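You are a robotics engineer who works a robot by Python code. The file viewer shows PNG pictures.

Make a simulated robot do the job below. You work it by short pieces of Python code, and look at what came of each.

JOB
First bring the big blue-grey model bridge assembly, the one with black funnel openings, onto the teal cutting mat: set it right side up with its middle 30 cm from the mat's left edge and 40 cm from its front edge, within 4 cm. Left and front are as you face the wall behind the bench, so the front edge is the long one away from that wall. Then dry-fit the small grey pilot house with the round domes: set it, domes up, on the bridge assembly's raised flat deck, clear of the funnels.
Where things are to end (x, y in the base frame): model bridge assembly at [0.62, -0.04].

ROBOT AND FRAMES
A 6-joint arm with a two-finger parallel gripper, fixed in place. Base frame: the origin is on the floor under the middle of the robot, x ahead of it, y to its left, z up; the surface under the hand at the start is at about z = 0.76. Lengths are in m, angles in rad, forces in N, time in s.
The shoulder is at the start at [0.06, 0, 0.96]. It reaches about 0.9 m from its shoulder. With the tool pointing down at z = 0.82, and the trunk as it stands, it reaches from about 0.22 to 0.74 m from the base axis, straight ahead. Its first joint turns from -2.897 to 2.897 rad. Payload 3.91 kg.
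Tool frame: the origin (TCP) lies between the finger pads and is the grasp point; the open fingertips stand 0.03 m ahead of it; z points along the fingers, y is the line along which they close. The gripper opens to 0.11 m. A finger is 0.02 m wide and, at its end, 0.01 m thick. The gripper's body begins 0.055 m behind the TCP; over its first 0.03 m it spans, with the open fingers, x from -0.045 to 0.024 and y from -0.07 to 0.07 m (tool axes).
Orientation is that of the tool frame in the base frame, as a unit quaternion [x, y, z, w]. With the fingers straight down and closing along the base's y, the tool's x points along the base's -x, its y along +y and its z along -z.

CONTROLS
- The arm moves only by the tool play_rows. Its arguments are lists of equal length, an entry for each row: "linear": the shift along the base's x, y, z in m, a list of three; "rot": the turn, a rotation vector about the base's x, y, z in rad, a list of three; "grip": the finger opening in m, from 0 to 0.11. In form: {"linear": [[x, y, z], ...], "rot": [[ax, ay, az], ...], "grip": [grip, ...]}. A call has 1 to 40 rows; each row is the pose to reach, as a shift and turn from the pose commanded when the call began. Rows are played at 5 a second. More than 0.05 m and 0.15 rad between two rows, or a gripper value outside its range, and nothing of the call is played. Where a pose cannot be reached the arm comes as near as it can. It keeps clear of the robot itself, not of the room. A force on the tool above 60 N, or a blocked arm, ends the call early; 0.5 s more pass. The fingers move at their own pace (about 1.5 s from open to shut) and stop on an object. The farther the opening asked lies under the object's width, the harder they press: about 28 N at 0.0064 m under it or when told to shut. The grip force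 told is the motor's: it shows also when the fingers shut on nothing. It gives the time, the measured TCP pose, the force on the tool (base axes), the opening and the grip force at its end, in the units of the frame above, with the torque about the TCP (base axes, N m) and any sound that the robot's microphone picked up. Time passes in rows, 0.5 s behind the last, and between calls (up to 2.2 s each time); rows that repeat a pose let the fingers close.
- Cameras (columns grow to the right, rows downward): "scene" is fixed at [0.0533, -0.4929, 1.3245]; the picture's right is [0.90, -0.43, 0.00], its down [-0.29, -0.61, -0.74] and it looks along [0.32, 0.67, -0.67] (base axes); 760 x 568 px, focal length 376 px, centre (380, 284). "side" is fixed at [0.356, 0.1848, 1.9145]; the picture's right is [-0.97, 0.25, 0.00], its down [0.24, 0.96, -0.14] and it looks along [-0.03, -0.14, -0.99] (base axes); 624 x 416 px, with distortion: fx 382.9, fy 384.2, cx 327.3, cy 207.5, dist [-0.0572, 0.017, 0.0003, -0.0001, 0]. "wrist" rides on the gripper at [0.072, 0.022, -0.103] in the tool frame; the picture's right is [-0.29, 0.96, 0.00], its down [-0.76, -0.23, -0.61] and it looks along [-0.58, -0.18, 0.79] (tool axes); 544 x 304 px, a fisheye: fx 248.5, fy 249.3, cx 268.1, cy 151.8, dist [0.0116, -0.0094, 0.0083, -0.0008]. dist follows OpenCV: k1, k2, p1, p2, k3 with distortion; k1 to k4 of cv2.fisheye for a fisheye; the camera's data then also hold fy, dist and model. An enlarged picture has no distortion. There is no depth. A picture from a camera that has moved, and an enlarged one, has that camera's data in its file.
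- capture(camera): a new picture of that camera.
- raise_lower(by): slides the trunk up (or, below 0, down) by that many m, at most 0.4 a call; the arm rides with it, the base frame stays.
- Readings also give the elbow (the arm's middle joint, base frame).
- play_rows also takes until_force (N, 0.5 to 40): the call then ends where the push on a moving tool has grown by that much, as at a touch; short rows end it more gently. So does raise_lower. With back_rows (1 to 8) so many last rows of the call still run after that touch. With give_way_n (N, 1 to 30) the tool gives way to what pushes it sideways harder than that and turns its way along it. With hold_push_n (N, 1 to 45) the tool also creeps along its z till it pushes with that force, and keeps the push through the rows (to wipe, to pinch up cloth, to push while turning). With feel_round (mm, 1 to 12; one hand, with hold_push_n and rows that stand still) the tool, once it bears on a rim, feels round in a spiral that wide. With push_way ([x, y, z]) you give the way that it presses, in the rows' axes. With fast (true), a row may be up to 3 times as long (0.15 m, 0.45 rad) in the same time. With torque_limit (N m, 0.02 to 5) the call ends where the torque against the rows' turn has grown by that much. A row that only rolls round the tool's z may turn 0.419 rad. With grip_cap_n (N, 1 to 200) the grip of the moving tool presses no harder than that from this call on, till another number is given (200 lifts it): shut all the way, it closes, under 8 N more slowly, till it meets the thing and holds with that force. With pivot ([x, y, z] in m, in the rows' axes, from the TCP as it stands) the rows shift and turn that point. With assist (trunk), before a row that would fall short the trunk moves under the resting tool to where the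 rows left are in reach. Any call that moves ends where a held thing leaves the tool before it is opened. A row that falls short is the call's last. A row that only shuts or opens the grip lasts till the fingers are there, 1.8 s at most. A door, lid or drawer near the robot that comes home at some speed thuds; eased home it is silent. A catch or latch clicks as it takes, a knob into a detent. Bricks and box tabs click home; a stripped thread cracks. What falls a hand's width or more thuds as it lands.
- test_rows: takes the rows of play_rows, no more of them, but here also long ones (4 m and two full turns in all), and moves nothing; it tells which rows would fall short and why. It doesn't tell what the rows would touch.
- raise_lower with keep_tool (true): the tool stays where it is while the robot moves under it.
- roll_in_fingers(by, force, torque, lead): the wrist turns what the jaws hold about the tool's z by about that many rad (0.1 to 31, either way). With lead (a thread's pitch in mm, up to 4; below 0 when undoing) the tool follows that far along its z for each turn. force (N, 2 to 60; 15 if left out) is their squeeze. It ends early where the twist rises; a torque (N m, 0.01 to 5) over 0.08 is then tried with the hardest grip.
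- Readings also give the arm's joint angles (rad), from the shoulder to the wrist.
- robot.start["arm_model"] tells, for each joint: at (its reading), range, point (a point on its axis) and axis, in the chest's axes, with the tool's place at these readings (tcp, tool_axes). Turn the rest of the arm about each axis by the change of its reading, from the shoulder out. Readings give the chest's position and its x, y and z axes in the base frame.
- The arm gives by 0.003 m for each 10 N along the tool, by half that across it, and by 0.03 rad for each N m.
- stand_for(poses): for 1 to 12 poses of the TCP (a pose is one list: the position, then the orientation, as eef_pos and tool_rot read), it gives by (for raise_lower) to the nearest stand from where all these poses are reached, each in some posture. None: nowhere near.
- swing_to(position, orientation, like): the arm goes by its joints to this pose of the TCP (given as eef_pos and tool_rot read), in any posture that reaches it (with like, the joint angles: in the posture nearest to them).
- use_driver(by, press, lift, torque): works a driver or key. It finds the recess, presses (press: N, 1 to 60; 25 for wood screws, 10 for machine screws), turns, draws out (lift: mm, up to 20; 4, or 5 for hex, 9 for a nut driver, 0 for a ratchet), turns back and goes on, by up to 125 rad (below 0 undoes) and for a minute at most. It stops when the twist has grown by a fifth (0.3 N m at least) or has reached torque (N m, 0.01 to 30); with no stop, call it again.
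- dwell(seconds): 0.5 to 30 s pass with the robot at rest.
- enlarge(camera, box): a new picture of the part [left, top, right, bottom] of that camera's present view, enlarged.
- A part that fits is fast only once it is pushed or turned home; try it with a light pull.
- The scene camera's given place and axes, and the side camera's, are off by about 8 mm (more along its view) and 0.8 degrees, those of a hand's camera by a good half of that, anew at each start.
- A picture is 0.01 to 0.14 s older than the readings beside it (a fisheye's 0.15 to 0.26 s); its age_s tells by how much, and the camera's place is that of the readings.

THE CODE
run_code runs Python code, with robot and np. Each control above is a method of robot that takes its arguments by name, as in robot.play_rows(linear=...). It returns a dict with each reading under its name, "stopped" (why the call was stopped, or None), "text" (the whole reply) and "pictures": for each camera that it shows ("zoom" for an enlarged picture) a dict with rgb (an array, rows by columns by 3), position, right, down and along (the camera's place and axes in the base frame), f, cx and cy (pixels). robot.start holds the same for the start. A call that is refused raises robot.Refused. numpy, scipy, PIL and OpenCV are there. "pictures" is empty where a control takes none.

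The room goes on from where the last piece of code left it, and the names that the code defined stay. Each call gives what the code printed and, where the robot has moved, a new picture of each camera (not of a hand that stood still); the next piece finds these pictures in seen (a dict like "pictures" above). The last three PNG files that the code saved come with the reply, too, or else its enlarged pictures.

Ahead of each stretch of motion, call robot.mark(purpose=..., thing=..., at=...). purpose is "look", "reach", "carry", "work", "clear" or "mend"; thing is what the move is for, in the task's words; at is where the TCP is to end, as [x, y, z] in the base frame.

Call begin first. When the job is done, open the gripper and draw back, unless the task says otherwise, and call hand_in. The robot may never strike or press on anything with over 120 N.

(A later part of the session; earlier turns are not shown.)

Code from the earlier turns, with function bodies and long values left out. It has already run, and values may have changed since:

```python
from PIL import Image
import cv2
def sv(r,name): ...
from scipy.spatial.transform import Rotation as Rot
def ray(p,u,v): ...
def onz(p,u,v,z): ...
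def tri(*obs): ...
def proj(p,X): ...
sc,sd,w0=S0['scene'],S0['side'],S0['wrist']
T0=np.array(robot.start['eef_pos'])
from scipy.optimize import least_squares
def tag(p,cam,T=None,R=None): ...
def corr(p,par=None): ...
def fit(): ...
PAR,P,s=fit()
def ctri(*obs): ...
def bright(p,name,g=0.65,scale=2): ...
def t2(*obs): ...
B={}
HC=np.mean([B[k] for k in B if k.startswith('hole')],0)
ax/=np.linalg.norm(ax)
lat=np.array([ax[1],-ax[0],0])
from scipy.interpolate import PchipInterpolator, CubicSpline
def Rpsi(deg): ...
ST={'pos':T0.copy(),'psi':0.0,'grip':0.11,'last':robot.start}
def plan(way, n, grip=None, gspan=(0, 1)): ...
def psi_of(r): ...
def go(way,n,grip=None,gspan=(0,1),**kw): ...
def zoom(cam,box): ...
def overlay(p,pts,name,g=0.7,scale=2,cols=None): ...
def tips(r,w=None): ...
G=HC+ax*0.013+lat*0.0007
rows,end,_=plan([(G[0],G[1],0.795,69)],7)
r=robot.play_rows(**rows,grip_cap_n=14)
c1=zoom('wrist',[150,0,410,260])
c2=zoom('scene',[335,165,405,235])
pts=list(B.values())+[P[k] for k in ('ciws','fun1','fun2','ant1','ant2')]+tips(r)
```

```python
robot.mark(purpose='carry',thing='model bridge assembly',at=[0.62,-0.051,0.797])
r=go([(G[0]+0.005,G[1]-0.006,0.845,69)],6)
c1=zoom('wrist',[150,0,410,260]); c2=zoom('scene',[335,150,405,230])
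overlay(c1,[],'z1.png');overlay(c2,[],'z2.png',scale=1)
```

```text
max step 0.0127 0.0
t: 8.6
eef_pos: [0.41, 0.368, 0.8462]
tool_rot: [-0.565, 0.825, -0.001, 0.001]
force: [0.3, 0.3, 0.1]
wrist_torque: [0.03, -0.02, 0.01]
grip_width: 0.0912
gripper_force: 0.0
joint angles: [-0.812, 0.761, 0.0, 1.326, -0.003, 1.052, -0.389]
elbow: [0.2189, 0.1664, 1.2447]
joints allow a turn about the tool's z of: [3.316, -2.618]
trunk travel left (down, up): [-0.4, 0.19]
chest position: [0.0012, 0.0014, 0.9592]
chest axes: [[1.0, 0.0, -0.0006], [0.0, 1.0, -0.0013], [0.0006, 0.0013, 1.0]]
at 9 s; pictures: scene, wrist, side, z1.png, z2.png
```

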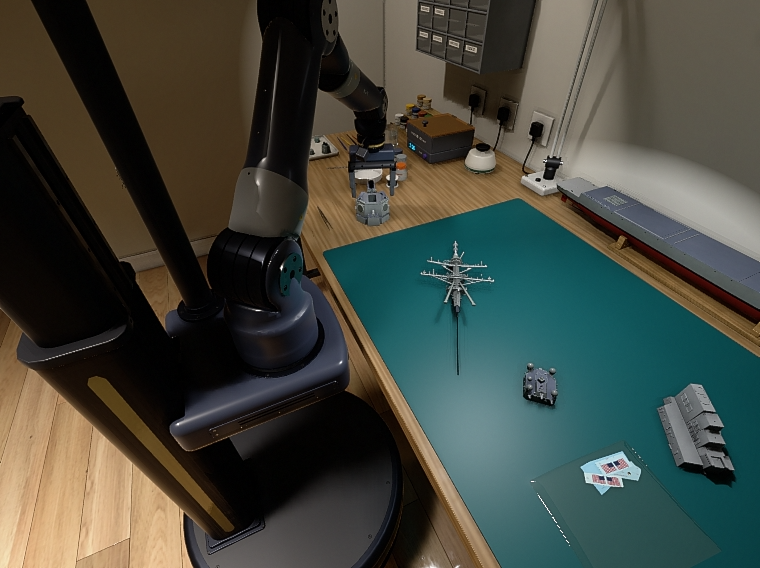

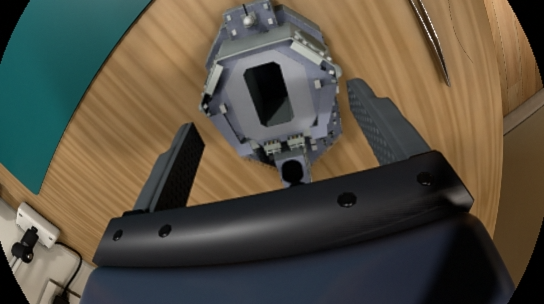

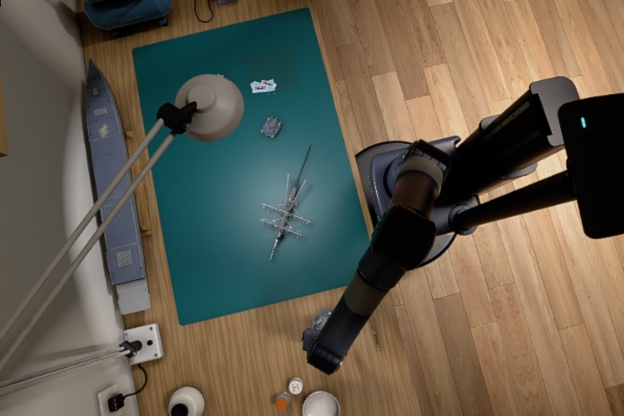

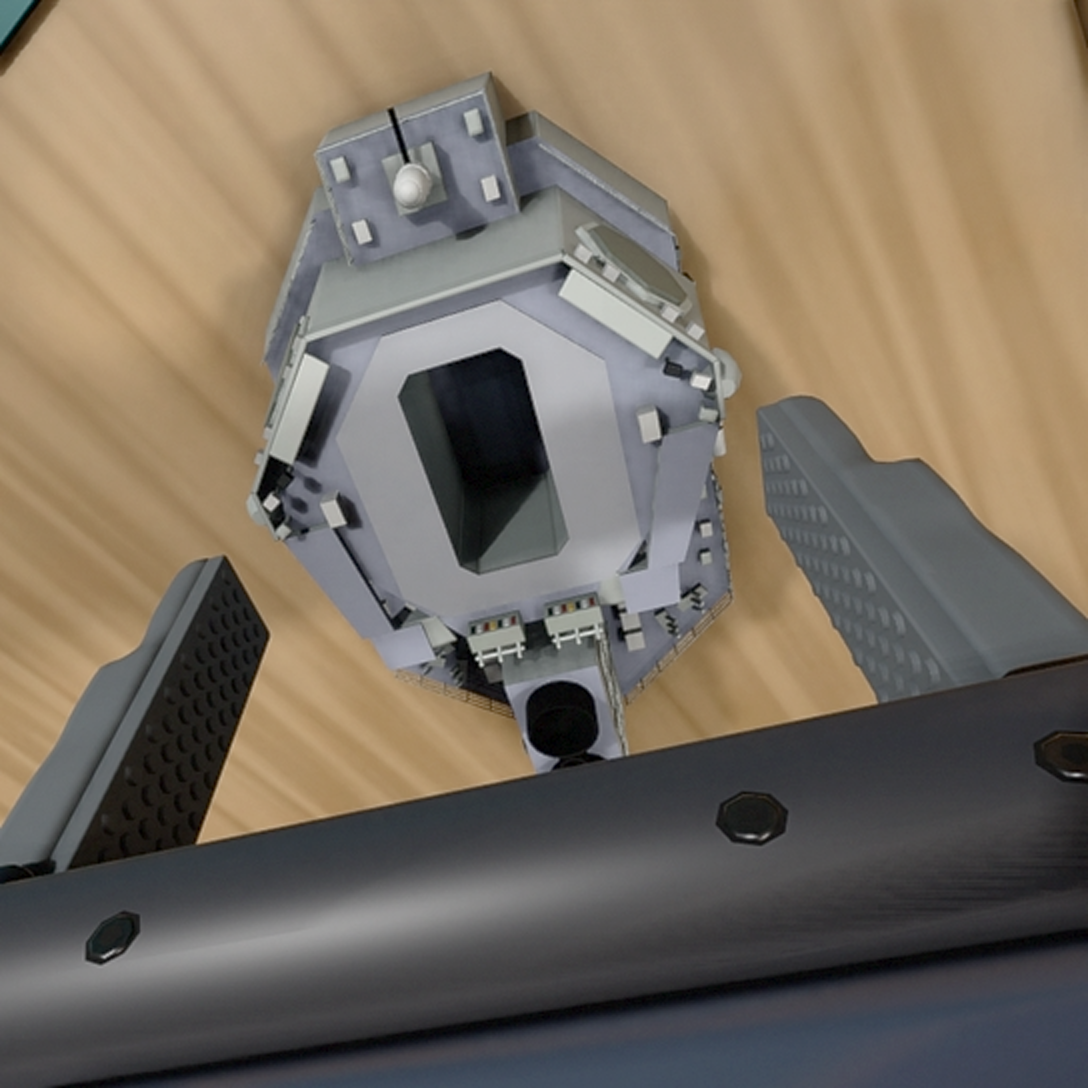

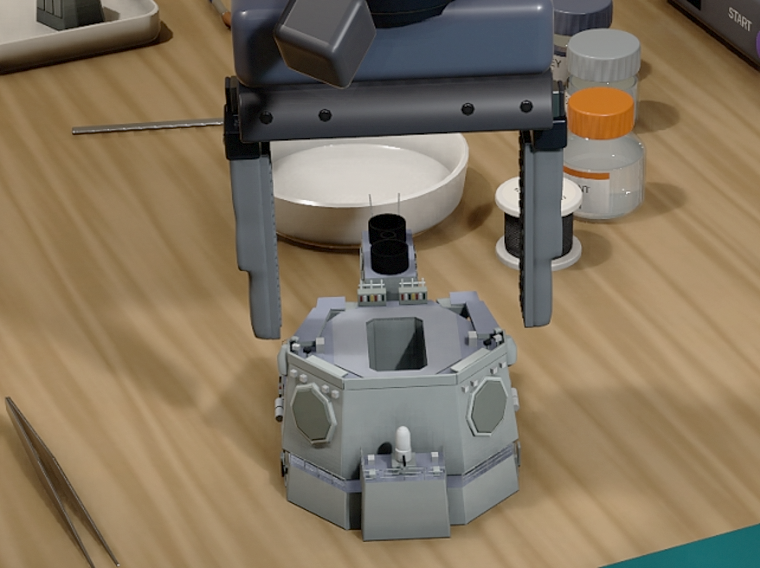

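```python
print(r['stopped'], {k:v for k,v in r.items() if k not in('pictures','text')})
# local model of the bridge
def loc(X): d=X-HC; return np.array([d@lat,d@ax,X[2]])
BL={n:loc(X) for n,X in list(B.items())+[(k,P[k]) for k in ('ciws','fun1','fun2','ant1','ant2')]}
def place(l,q):
    a=np.radians(q[2]); A=np.array([np.cos(a),np.sin(a),0]); Lt=np.array([A[1],-A[0],0])
    return np.array([q[0],q[1],l[2]+(q[3] if len(q)>3 else 0)])+l[0]*Lt+l[1]*A
def fitpose(obs,q0,M=None):
    M=BL if M is None else M
    s=least_squares(lambda q:np.concatenate([proj(corr(p),place(M[n],q))[0]-[u,v] for p,n,u,v in obs]),q0,x_scale=[.001,.001,1,.001][:len(q0)])
    return s.x,s.fun.round(1)
h=lambda p,n,u,v:(p,n,u/2-.25,v/2-.25)
obs=[h(c1,'hole_fL',501,347),h(c1,'hole_fR',408,375),h(c1,'hole_aL',558,553),h(c1,'hole_aR',480,574),h(c1,'boxL',650,424),h(c1,'boxR',333,512),h(c1,'noseL',491,72),h(c1,'baseL',665,200),h(c1,'padL_ff',499,300),h(c1,'padR_ff',381,337),
 (c2,'noseL',364,540),(c2,'noseR',451,536),(c2,'baseL',287,501),(c2,'baseR',519,491),(c2,'ant1',371,193),(c2,'ant2',399,193)]
q,e=fitpose(obs,[HC[0],HC[1],69,0]);print(q,e,HC)
d1=zoom('wrist',[300,50,370,150]); d2=zoom('scene',[350,195,366,220]); d3=zoom('scene',[380,195,396,220])
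bright(d1,'z1.png',scale=1.5);bright(d2,'z2.png',scale=1);bright(d3,'z3.png',scale=1)
```

```text
None {'stopped': None, 't': 8.6, 'eef_pos': [0.41, 0.368, 0.8462], 'tool_rot': [-0.565, 0.825, -0.001, 0.001], 'force': [0.3, 0.3, 0.1], 'wrist_torque': [0.03, -0.02, 0.01], 'grip_width': 0.0912, 'gripper_force': 0.0, 'joint angles': [-0.812, 0.761, 0.0, 1.326, -0.003, 1.052, -0.389], 'elbow': [0.2189, 0.1664, 1.2447], "joints allow a turn about the tool's z of": [3.316, -2.618], 'trunk travel left (down, up)': [-0.4, 0.19], 'chest position': [0.0012, 0.0014, 0.9592], 'chest axes': [[1.0, 0.0, -0.0006], [0.0, 1.0, -0.0013], [0.0006, 0.0013, 1.0]]}
[ 0.4046  0.3593 68.7378 -0.0003] [ 0.8 -0.3  1.5 -0.3  0.4 -0.6  0.1 -1.1  0.1  0.1  1.5 -0.7  0.5  0.3
  1.1  0.6  0.2 -1.  -0.1 -0.4  1.9  0.2  1.2 -0.5  2.  -1.7  1.  -1.8
  0.2  0.7  0.9  0.7] [0.3998 0.3636 0.8111]
at 9 s; pictures: z1.png, z2.png, z3.png
```

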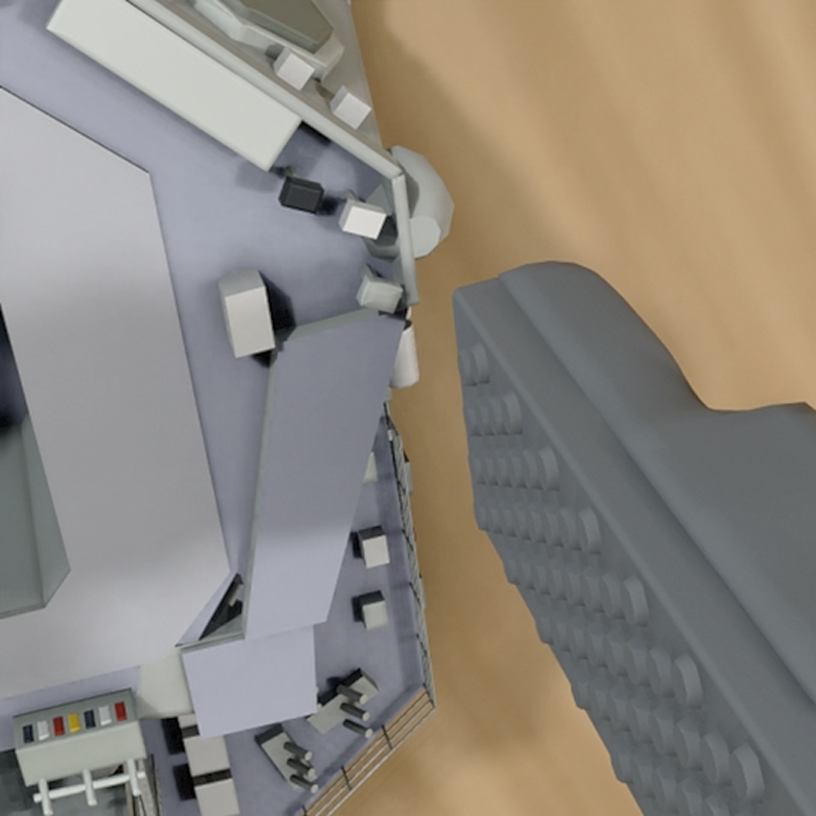

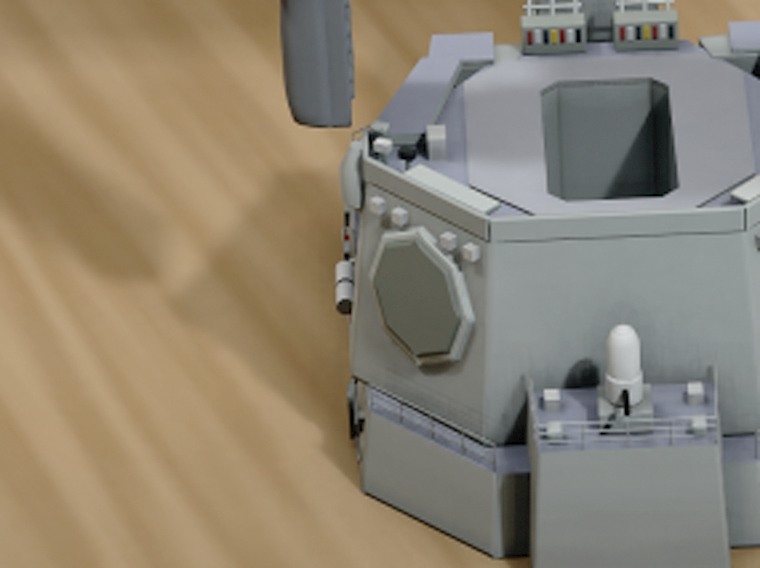

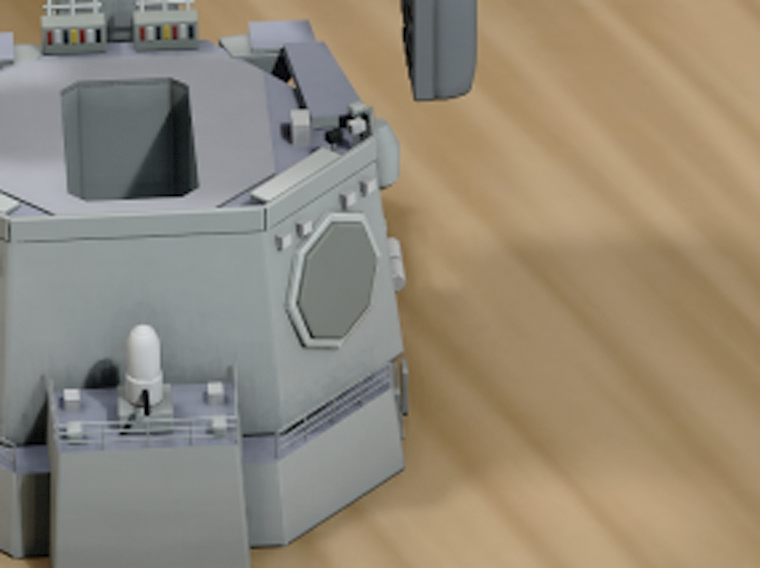

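```python
QB=q.copy()
G=place(np.array([0.0003,0.016,0.0]),QB[:3])
robot.mark(purpose='mend',thing='model bridge assembly',at=[G[0],G[1],0.7935])
ST['grip']=0.11
rows,end,_=plan([(G[0],G[1],0.7935,68.8)],6)
rows['linear']=[[0,0,0]]+rows['linear']+[rows['linear'][-1]]*2
rows['rot']=[[0,0,0]]+rows['rot']+[rows['rot'][-1]]*2
rows['grip']=[0.11]+rows['grip']+[0.11,0.07]
r=robot.play_rows(**rows,grip_cap_n=200); print(r['text'])
ST.update(pos=end[:3].copy(),psi=68.8,grip=0.07,last=r)
c1=zoom('wrist',[150,0,410,260]); c2=zoom('scene',[335,165,405,235])
pts=[place(l,QB) for l in BL.values()]
overlay(c1,pts,'z1.png');overlay(c2,pts,'z2.png')
```

```text
max step 0.0129 0.001
t: 11.7
eef_pos: [0.4098, 0.3746, 0.7955]
tool_rot: [-0.565, 0.825, -0.002, -0.002]
force: [-0.5, -0.3, 1.1]
mean force: [-0.27, 0.02, 0.06]
wrist_torque: [-0.05, -0.01, -0.02]
grip_width: 0.0954
gripper_force: 27.7
joint angles: [-0.819, 0.859, 0.0, 1.333, -0.003, 0.953, -0.38]
elbow: [0.2361, 0.1873, 1.2211]
joints allow a turn about the tool's z of: [3.316, -2.618]
trunk travel left (down, up): [-0.4, 0.19]
chest position: [0.0012, 0.0014, 0.9592]
chest axes: [[1.0, 0.0, -0.0006], [0.0, 1.0, -0.0014], [0.0006, 0.0014, 1.0]]
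at 12 s; pictures: scene, wrist, side, z1.png, z2.png
```

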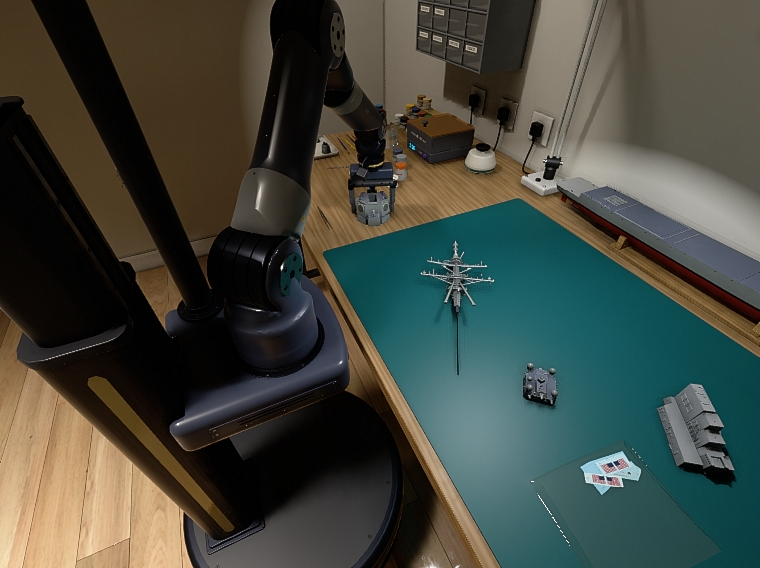

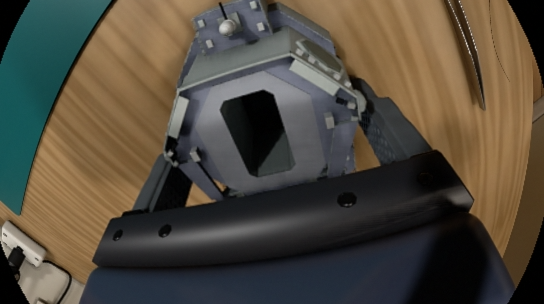

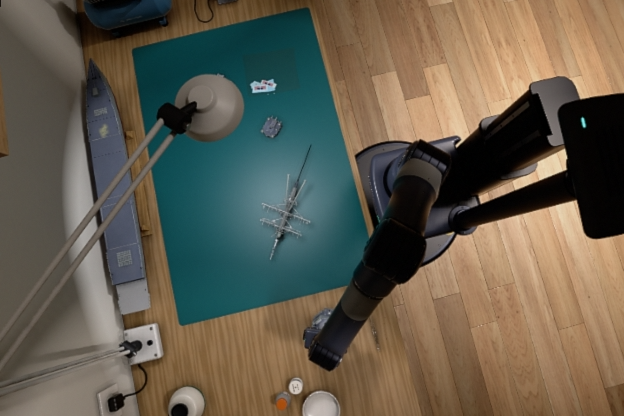

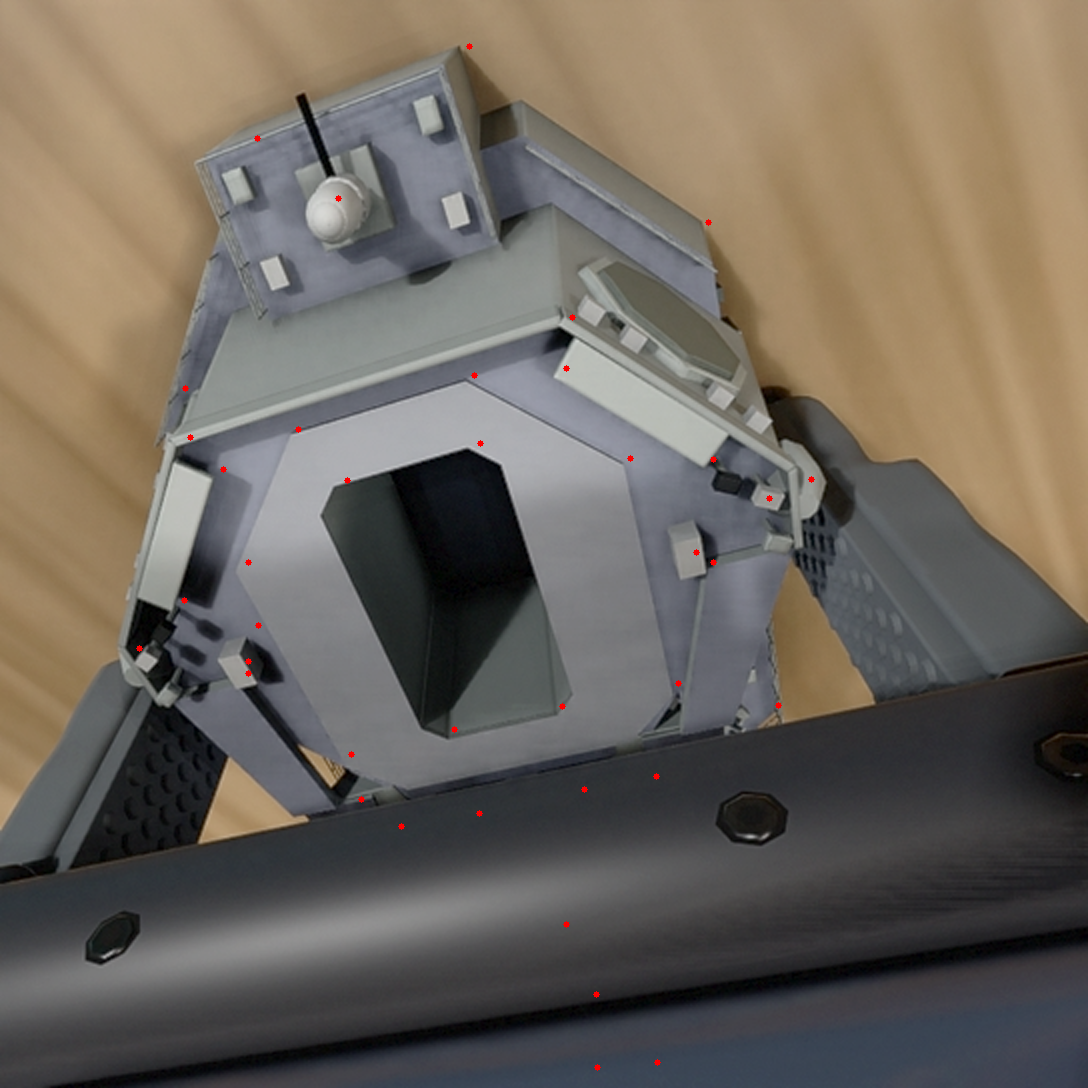

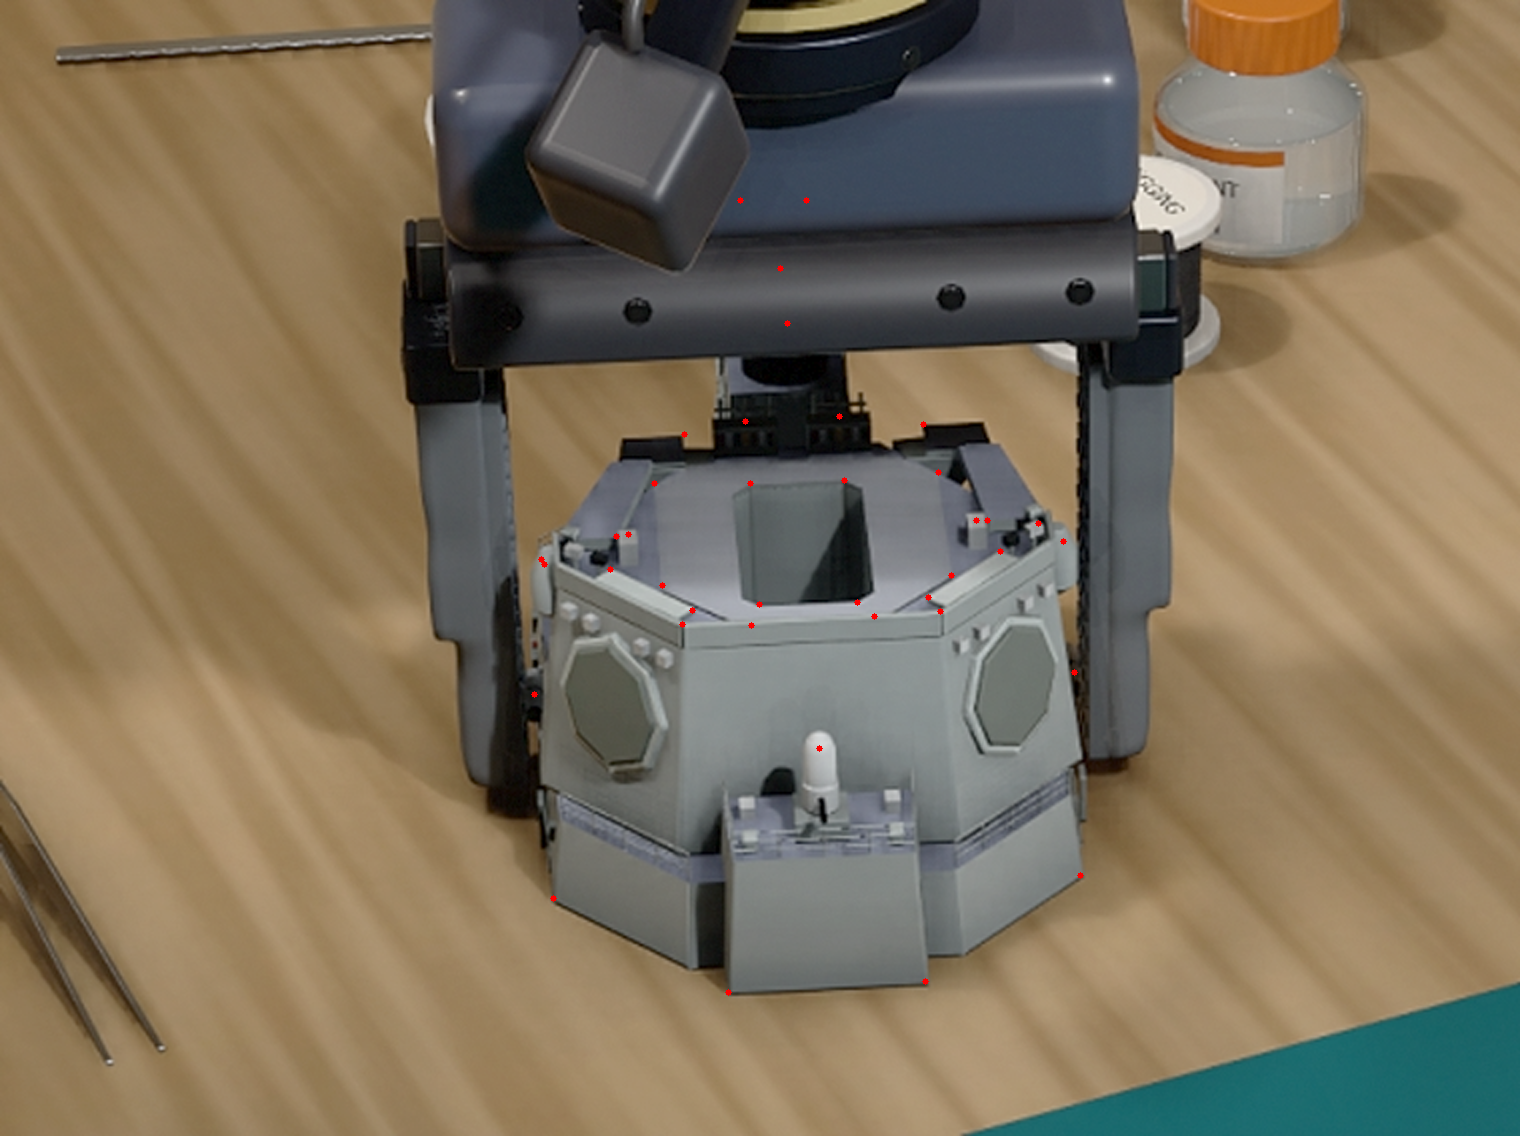

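```python
robot.mark(purpose='carry',thing='model bridge assembly',at=[0.62,-0.048,0.797])
ref=c1
rows,end,_=plan([(G[0],G[1],0.7935+0.012,68.8)],4)
for k in rows: rows[k]+=[rows[k][-1]]*2
r=robot.play_rows(**rows); print(r['text'])
ST.update(pos=end[:3].copy(),last=r)
c1=zoom('wrist',[150,0,410,260]); c2=zoom('scene',[335,165,405,235])
overlay(c1,[],'z1.png');overlay(c2,[],'z2.png')
```

```text
max step 0.0042 0.0
t: 13.0
eef_pos: [0.4107, 0.3737, 0.8074]
tool_rot: [-0.565, 0.825, -0.002, -0.002]
force: [-0.3, 0.3, -0.7]
mean force: [-0.1, -0.22, -0.84]
wrist_torque: [-0.02, 0.02, -0.01]
grip_width: 0.0954
gripper_force: 27.5
joint angles: [-0.819, 0.838, 0.0, 1.328, -0.003, 0.979, -0.382]
elbow: [0.2309, 0.1812, 1.2259]
joints allow a turn about the tool's z of: [3.316, -2.618]
trunk travel left (down, up): [-0.4, 0.19]
chest position: [0.0012, 0.0015, 0.9592]
chest axes: [[1.0, 0.0, -0.0006], [0.0, 1.0, -0.0014], [0.0006, 0.0014, 1.0]]
at 13 s; pictures: scene, wrist, side, z1.png, z2.png
```

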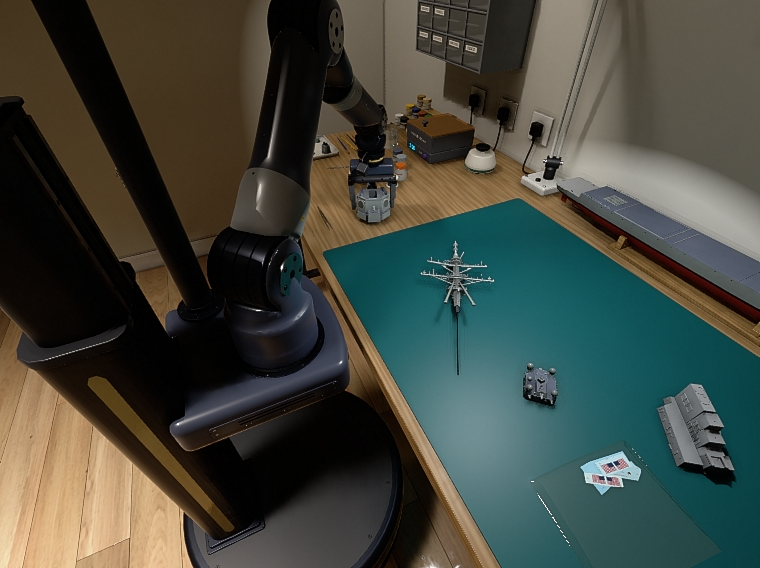

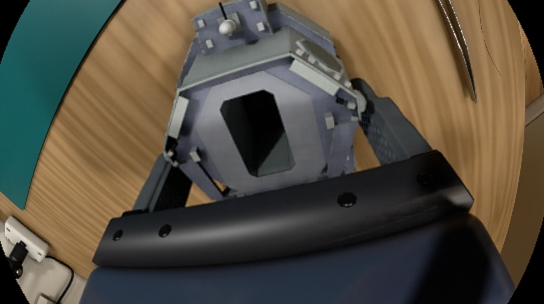

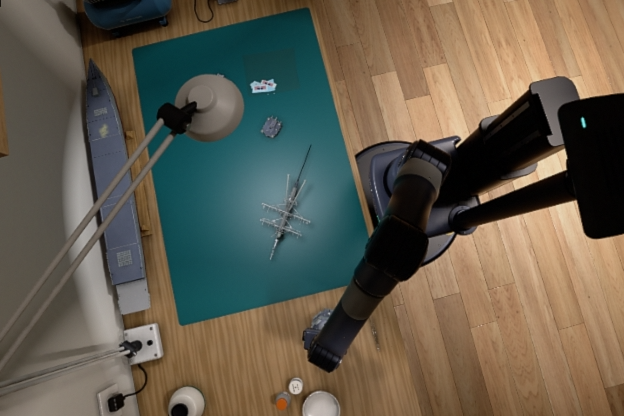

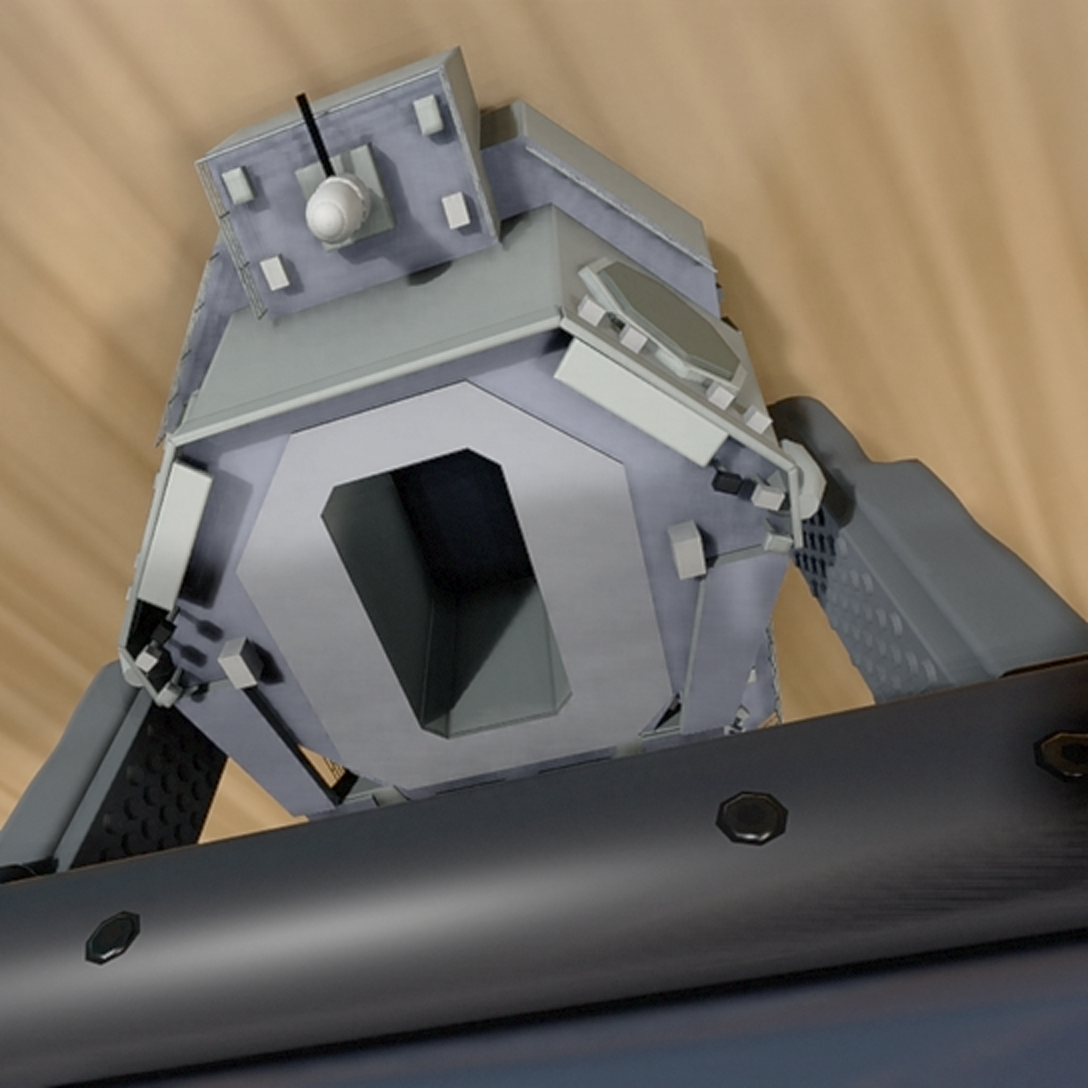

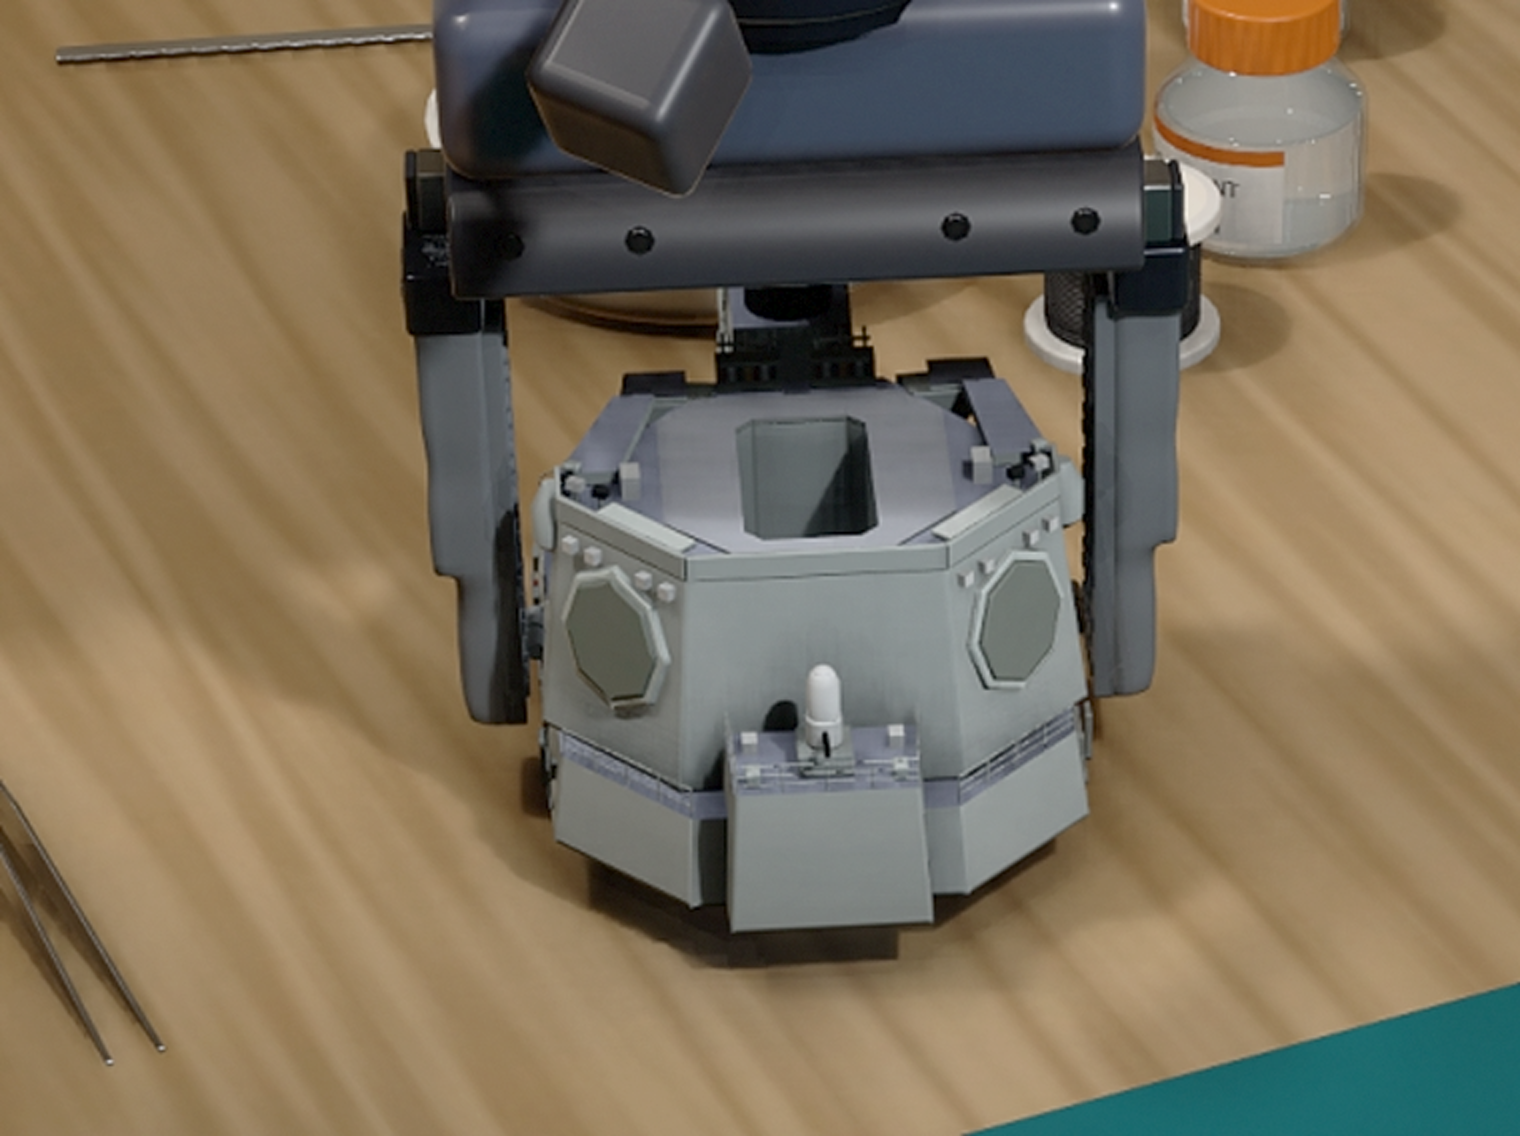

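```python
ST['pos']=np.array([0.4106,0.3740,0.8074])
way=[(0.435,0.358,0.832,70),(0.555,0.265,0.84,77),(0.622,0.10,0.836,86),(0.62,-0.036,0.818,90),(0.62,-0.048,0.804,90)]
rows,_,_=plan(way,24); print(robot.test_rows(**rows)['text'])
r=go(way,24)
c1=zoom('wrist',[150,0,410,260]); 
u,v=proj(corr(sc),[0.62,-0.045,0.79])[0]
c2=zoom('scene',[u-60,v-50,u+60,v+45])
overlay(c1,[],'z1.png',scale=1);overlay(c2,[],'z2.png')
```

```text
max step 0.0361 0.033
every row is in reach
max step 0.0361 0.033
t: 18.7
eef_pos: [0.6199, -0.0475, 0.8033]
tool_rot: [-0.707, 0.707, -0.002, 0.001]
force: [0.2, -0.8, -0.1]
wrist_torque: [0.01, -0.01, 0.03]
grip_width: 0.0954
gripper_force: 28.2
joint angles: [0.086, 0.951, 0.0, 1.117, -0.003, 1.068, -1.655]
elbow: [0.3393, -0.0249, 1.1965]
joints allow a turn about the tool's z of: [4.538, -1.222]
trunk travel left (down, up): [-0.4, 0.19]
chest position: [0.0021, 0.0002, 0.959]
chest axes: [[1.0, 0.0, -0.0012], [0.0, 1.0, -0.0003], [0.0012, 0.0003, 1.0]]
at 19 s; pictures: scene, wrist, side, z1.png, z2.png
```

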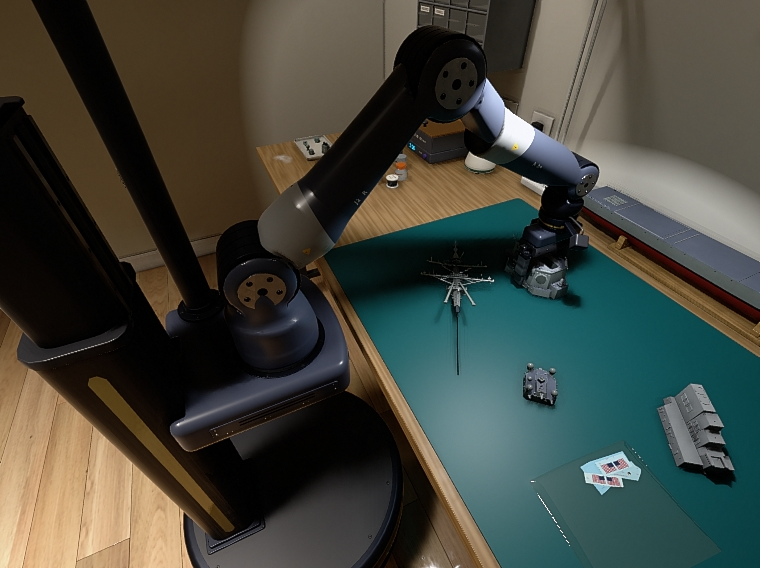

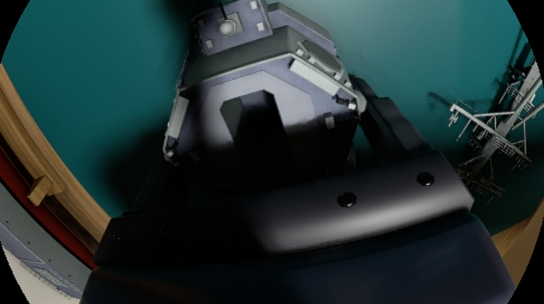

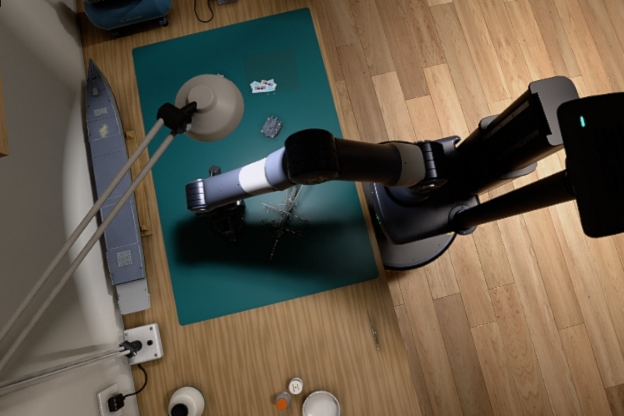

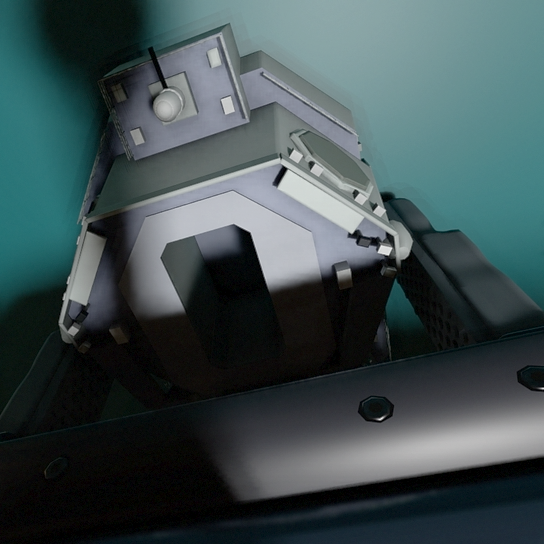

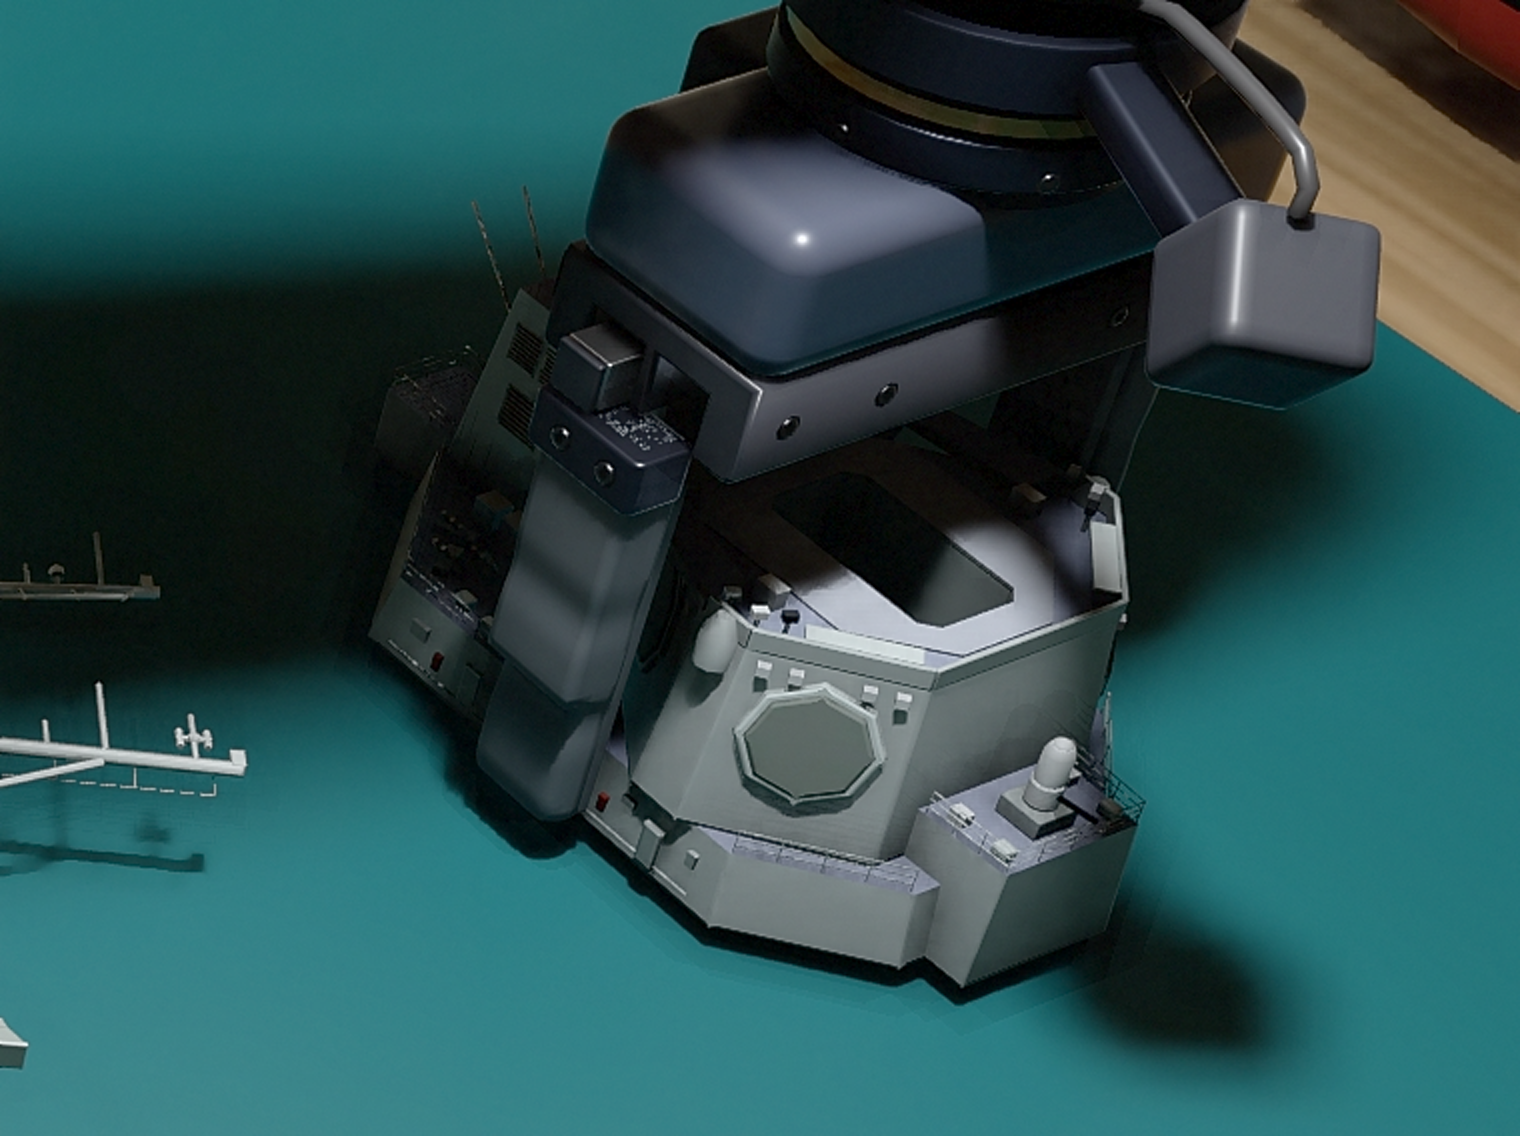

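```python
n=7
r=robot.play_rows(linear=[[0,0,-0.0015*(i+1)] for i in range(n)],rot=[[0,0,0]]*n,grip=[0.07]*n,until_force=2.5); print(r['text'])
ST.update(pos=np.array(r['eef_pos']),last=r)
# measure the pilot house meanwhile
p1=zoom('scene',[512,355,568,412]); p2=zoom('side',[252,110,292,144])
bright(p1,'z1.png',0.55);bright(p2,'z2.png',0.6)
```

```text
t: 20.4
eef_pos: [0.6212, -0.0486, 0.798]
tool_rot: [-0.707, 0.707, -0.002, 0.001]
force: [0.2, 0.3, 0.2]
wrist_torque: [0.02, 0.03, -0.01]
grip_width: 0.0954
gripper_force: 28.1
joint angles: [0.086, 0.962, 0.0, 1.115, -0.003, 1.061, -1.655]
elbow: [0.3407, -0.025, 1.1929]
joints allow a turn about the tool's z of: [4.538, -1.222]
trunk travel left (down, up): [-0.4, 0.19]
chest position: [0.0021, 0.0002, 0.959]
chest axes: [[1.0, 0.0, -0.0012], [0.0, 1.0, -0.0003], [0.0012, 0.0003, 1.0]]
stopped in row 6: the force on the tool changed by as much as was asked; the commanded pose now lies on the row's line, as far along as the tool got
at 20 s; pictures: scene, wrist, side, z1.png, z2.png
```

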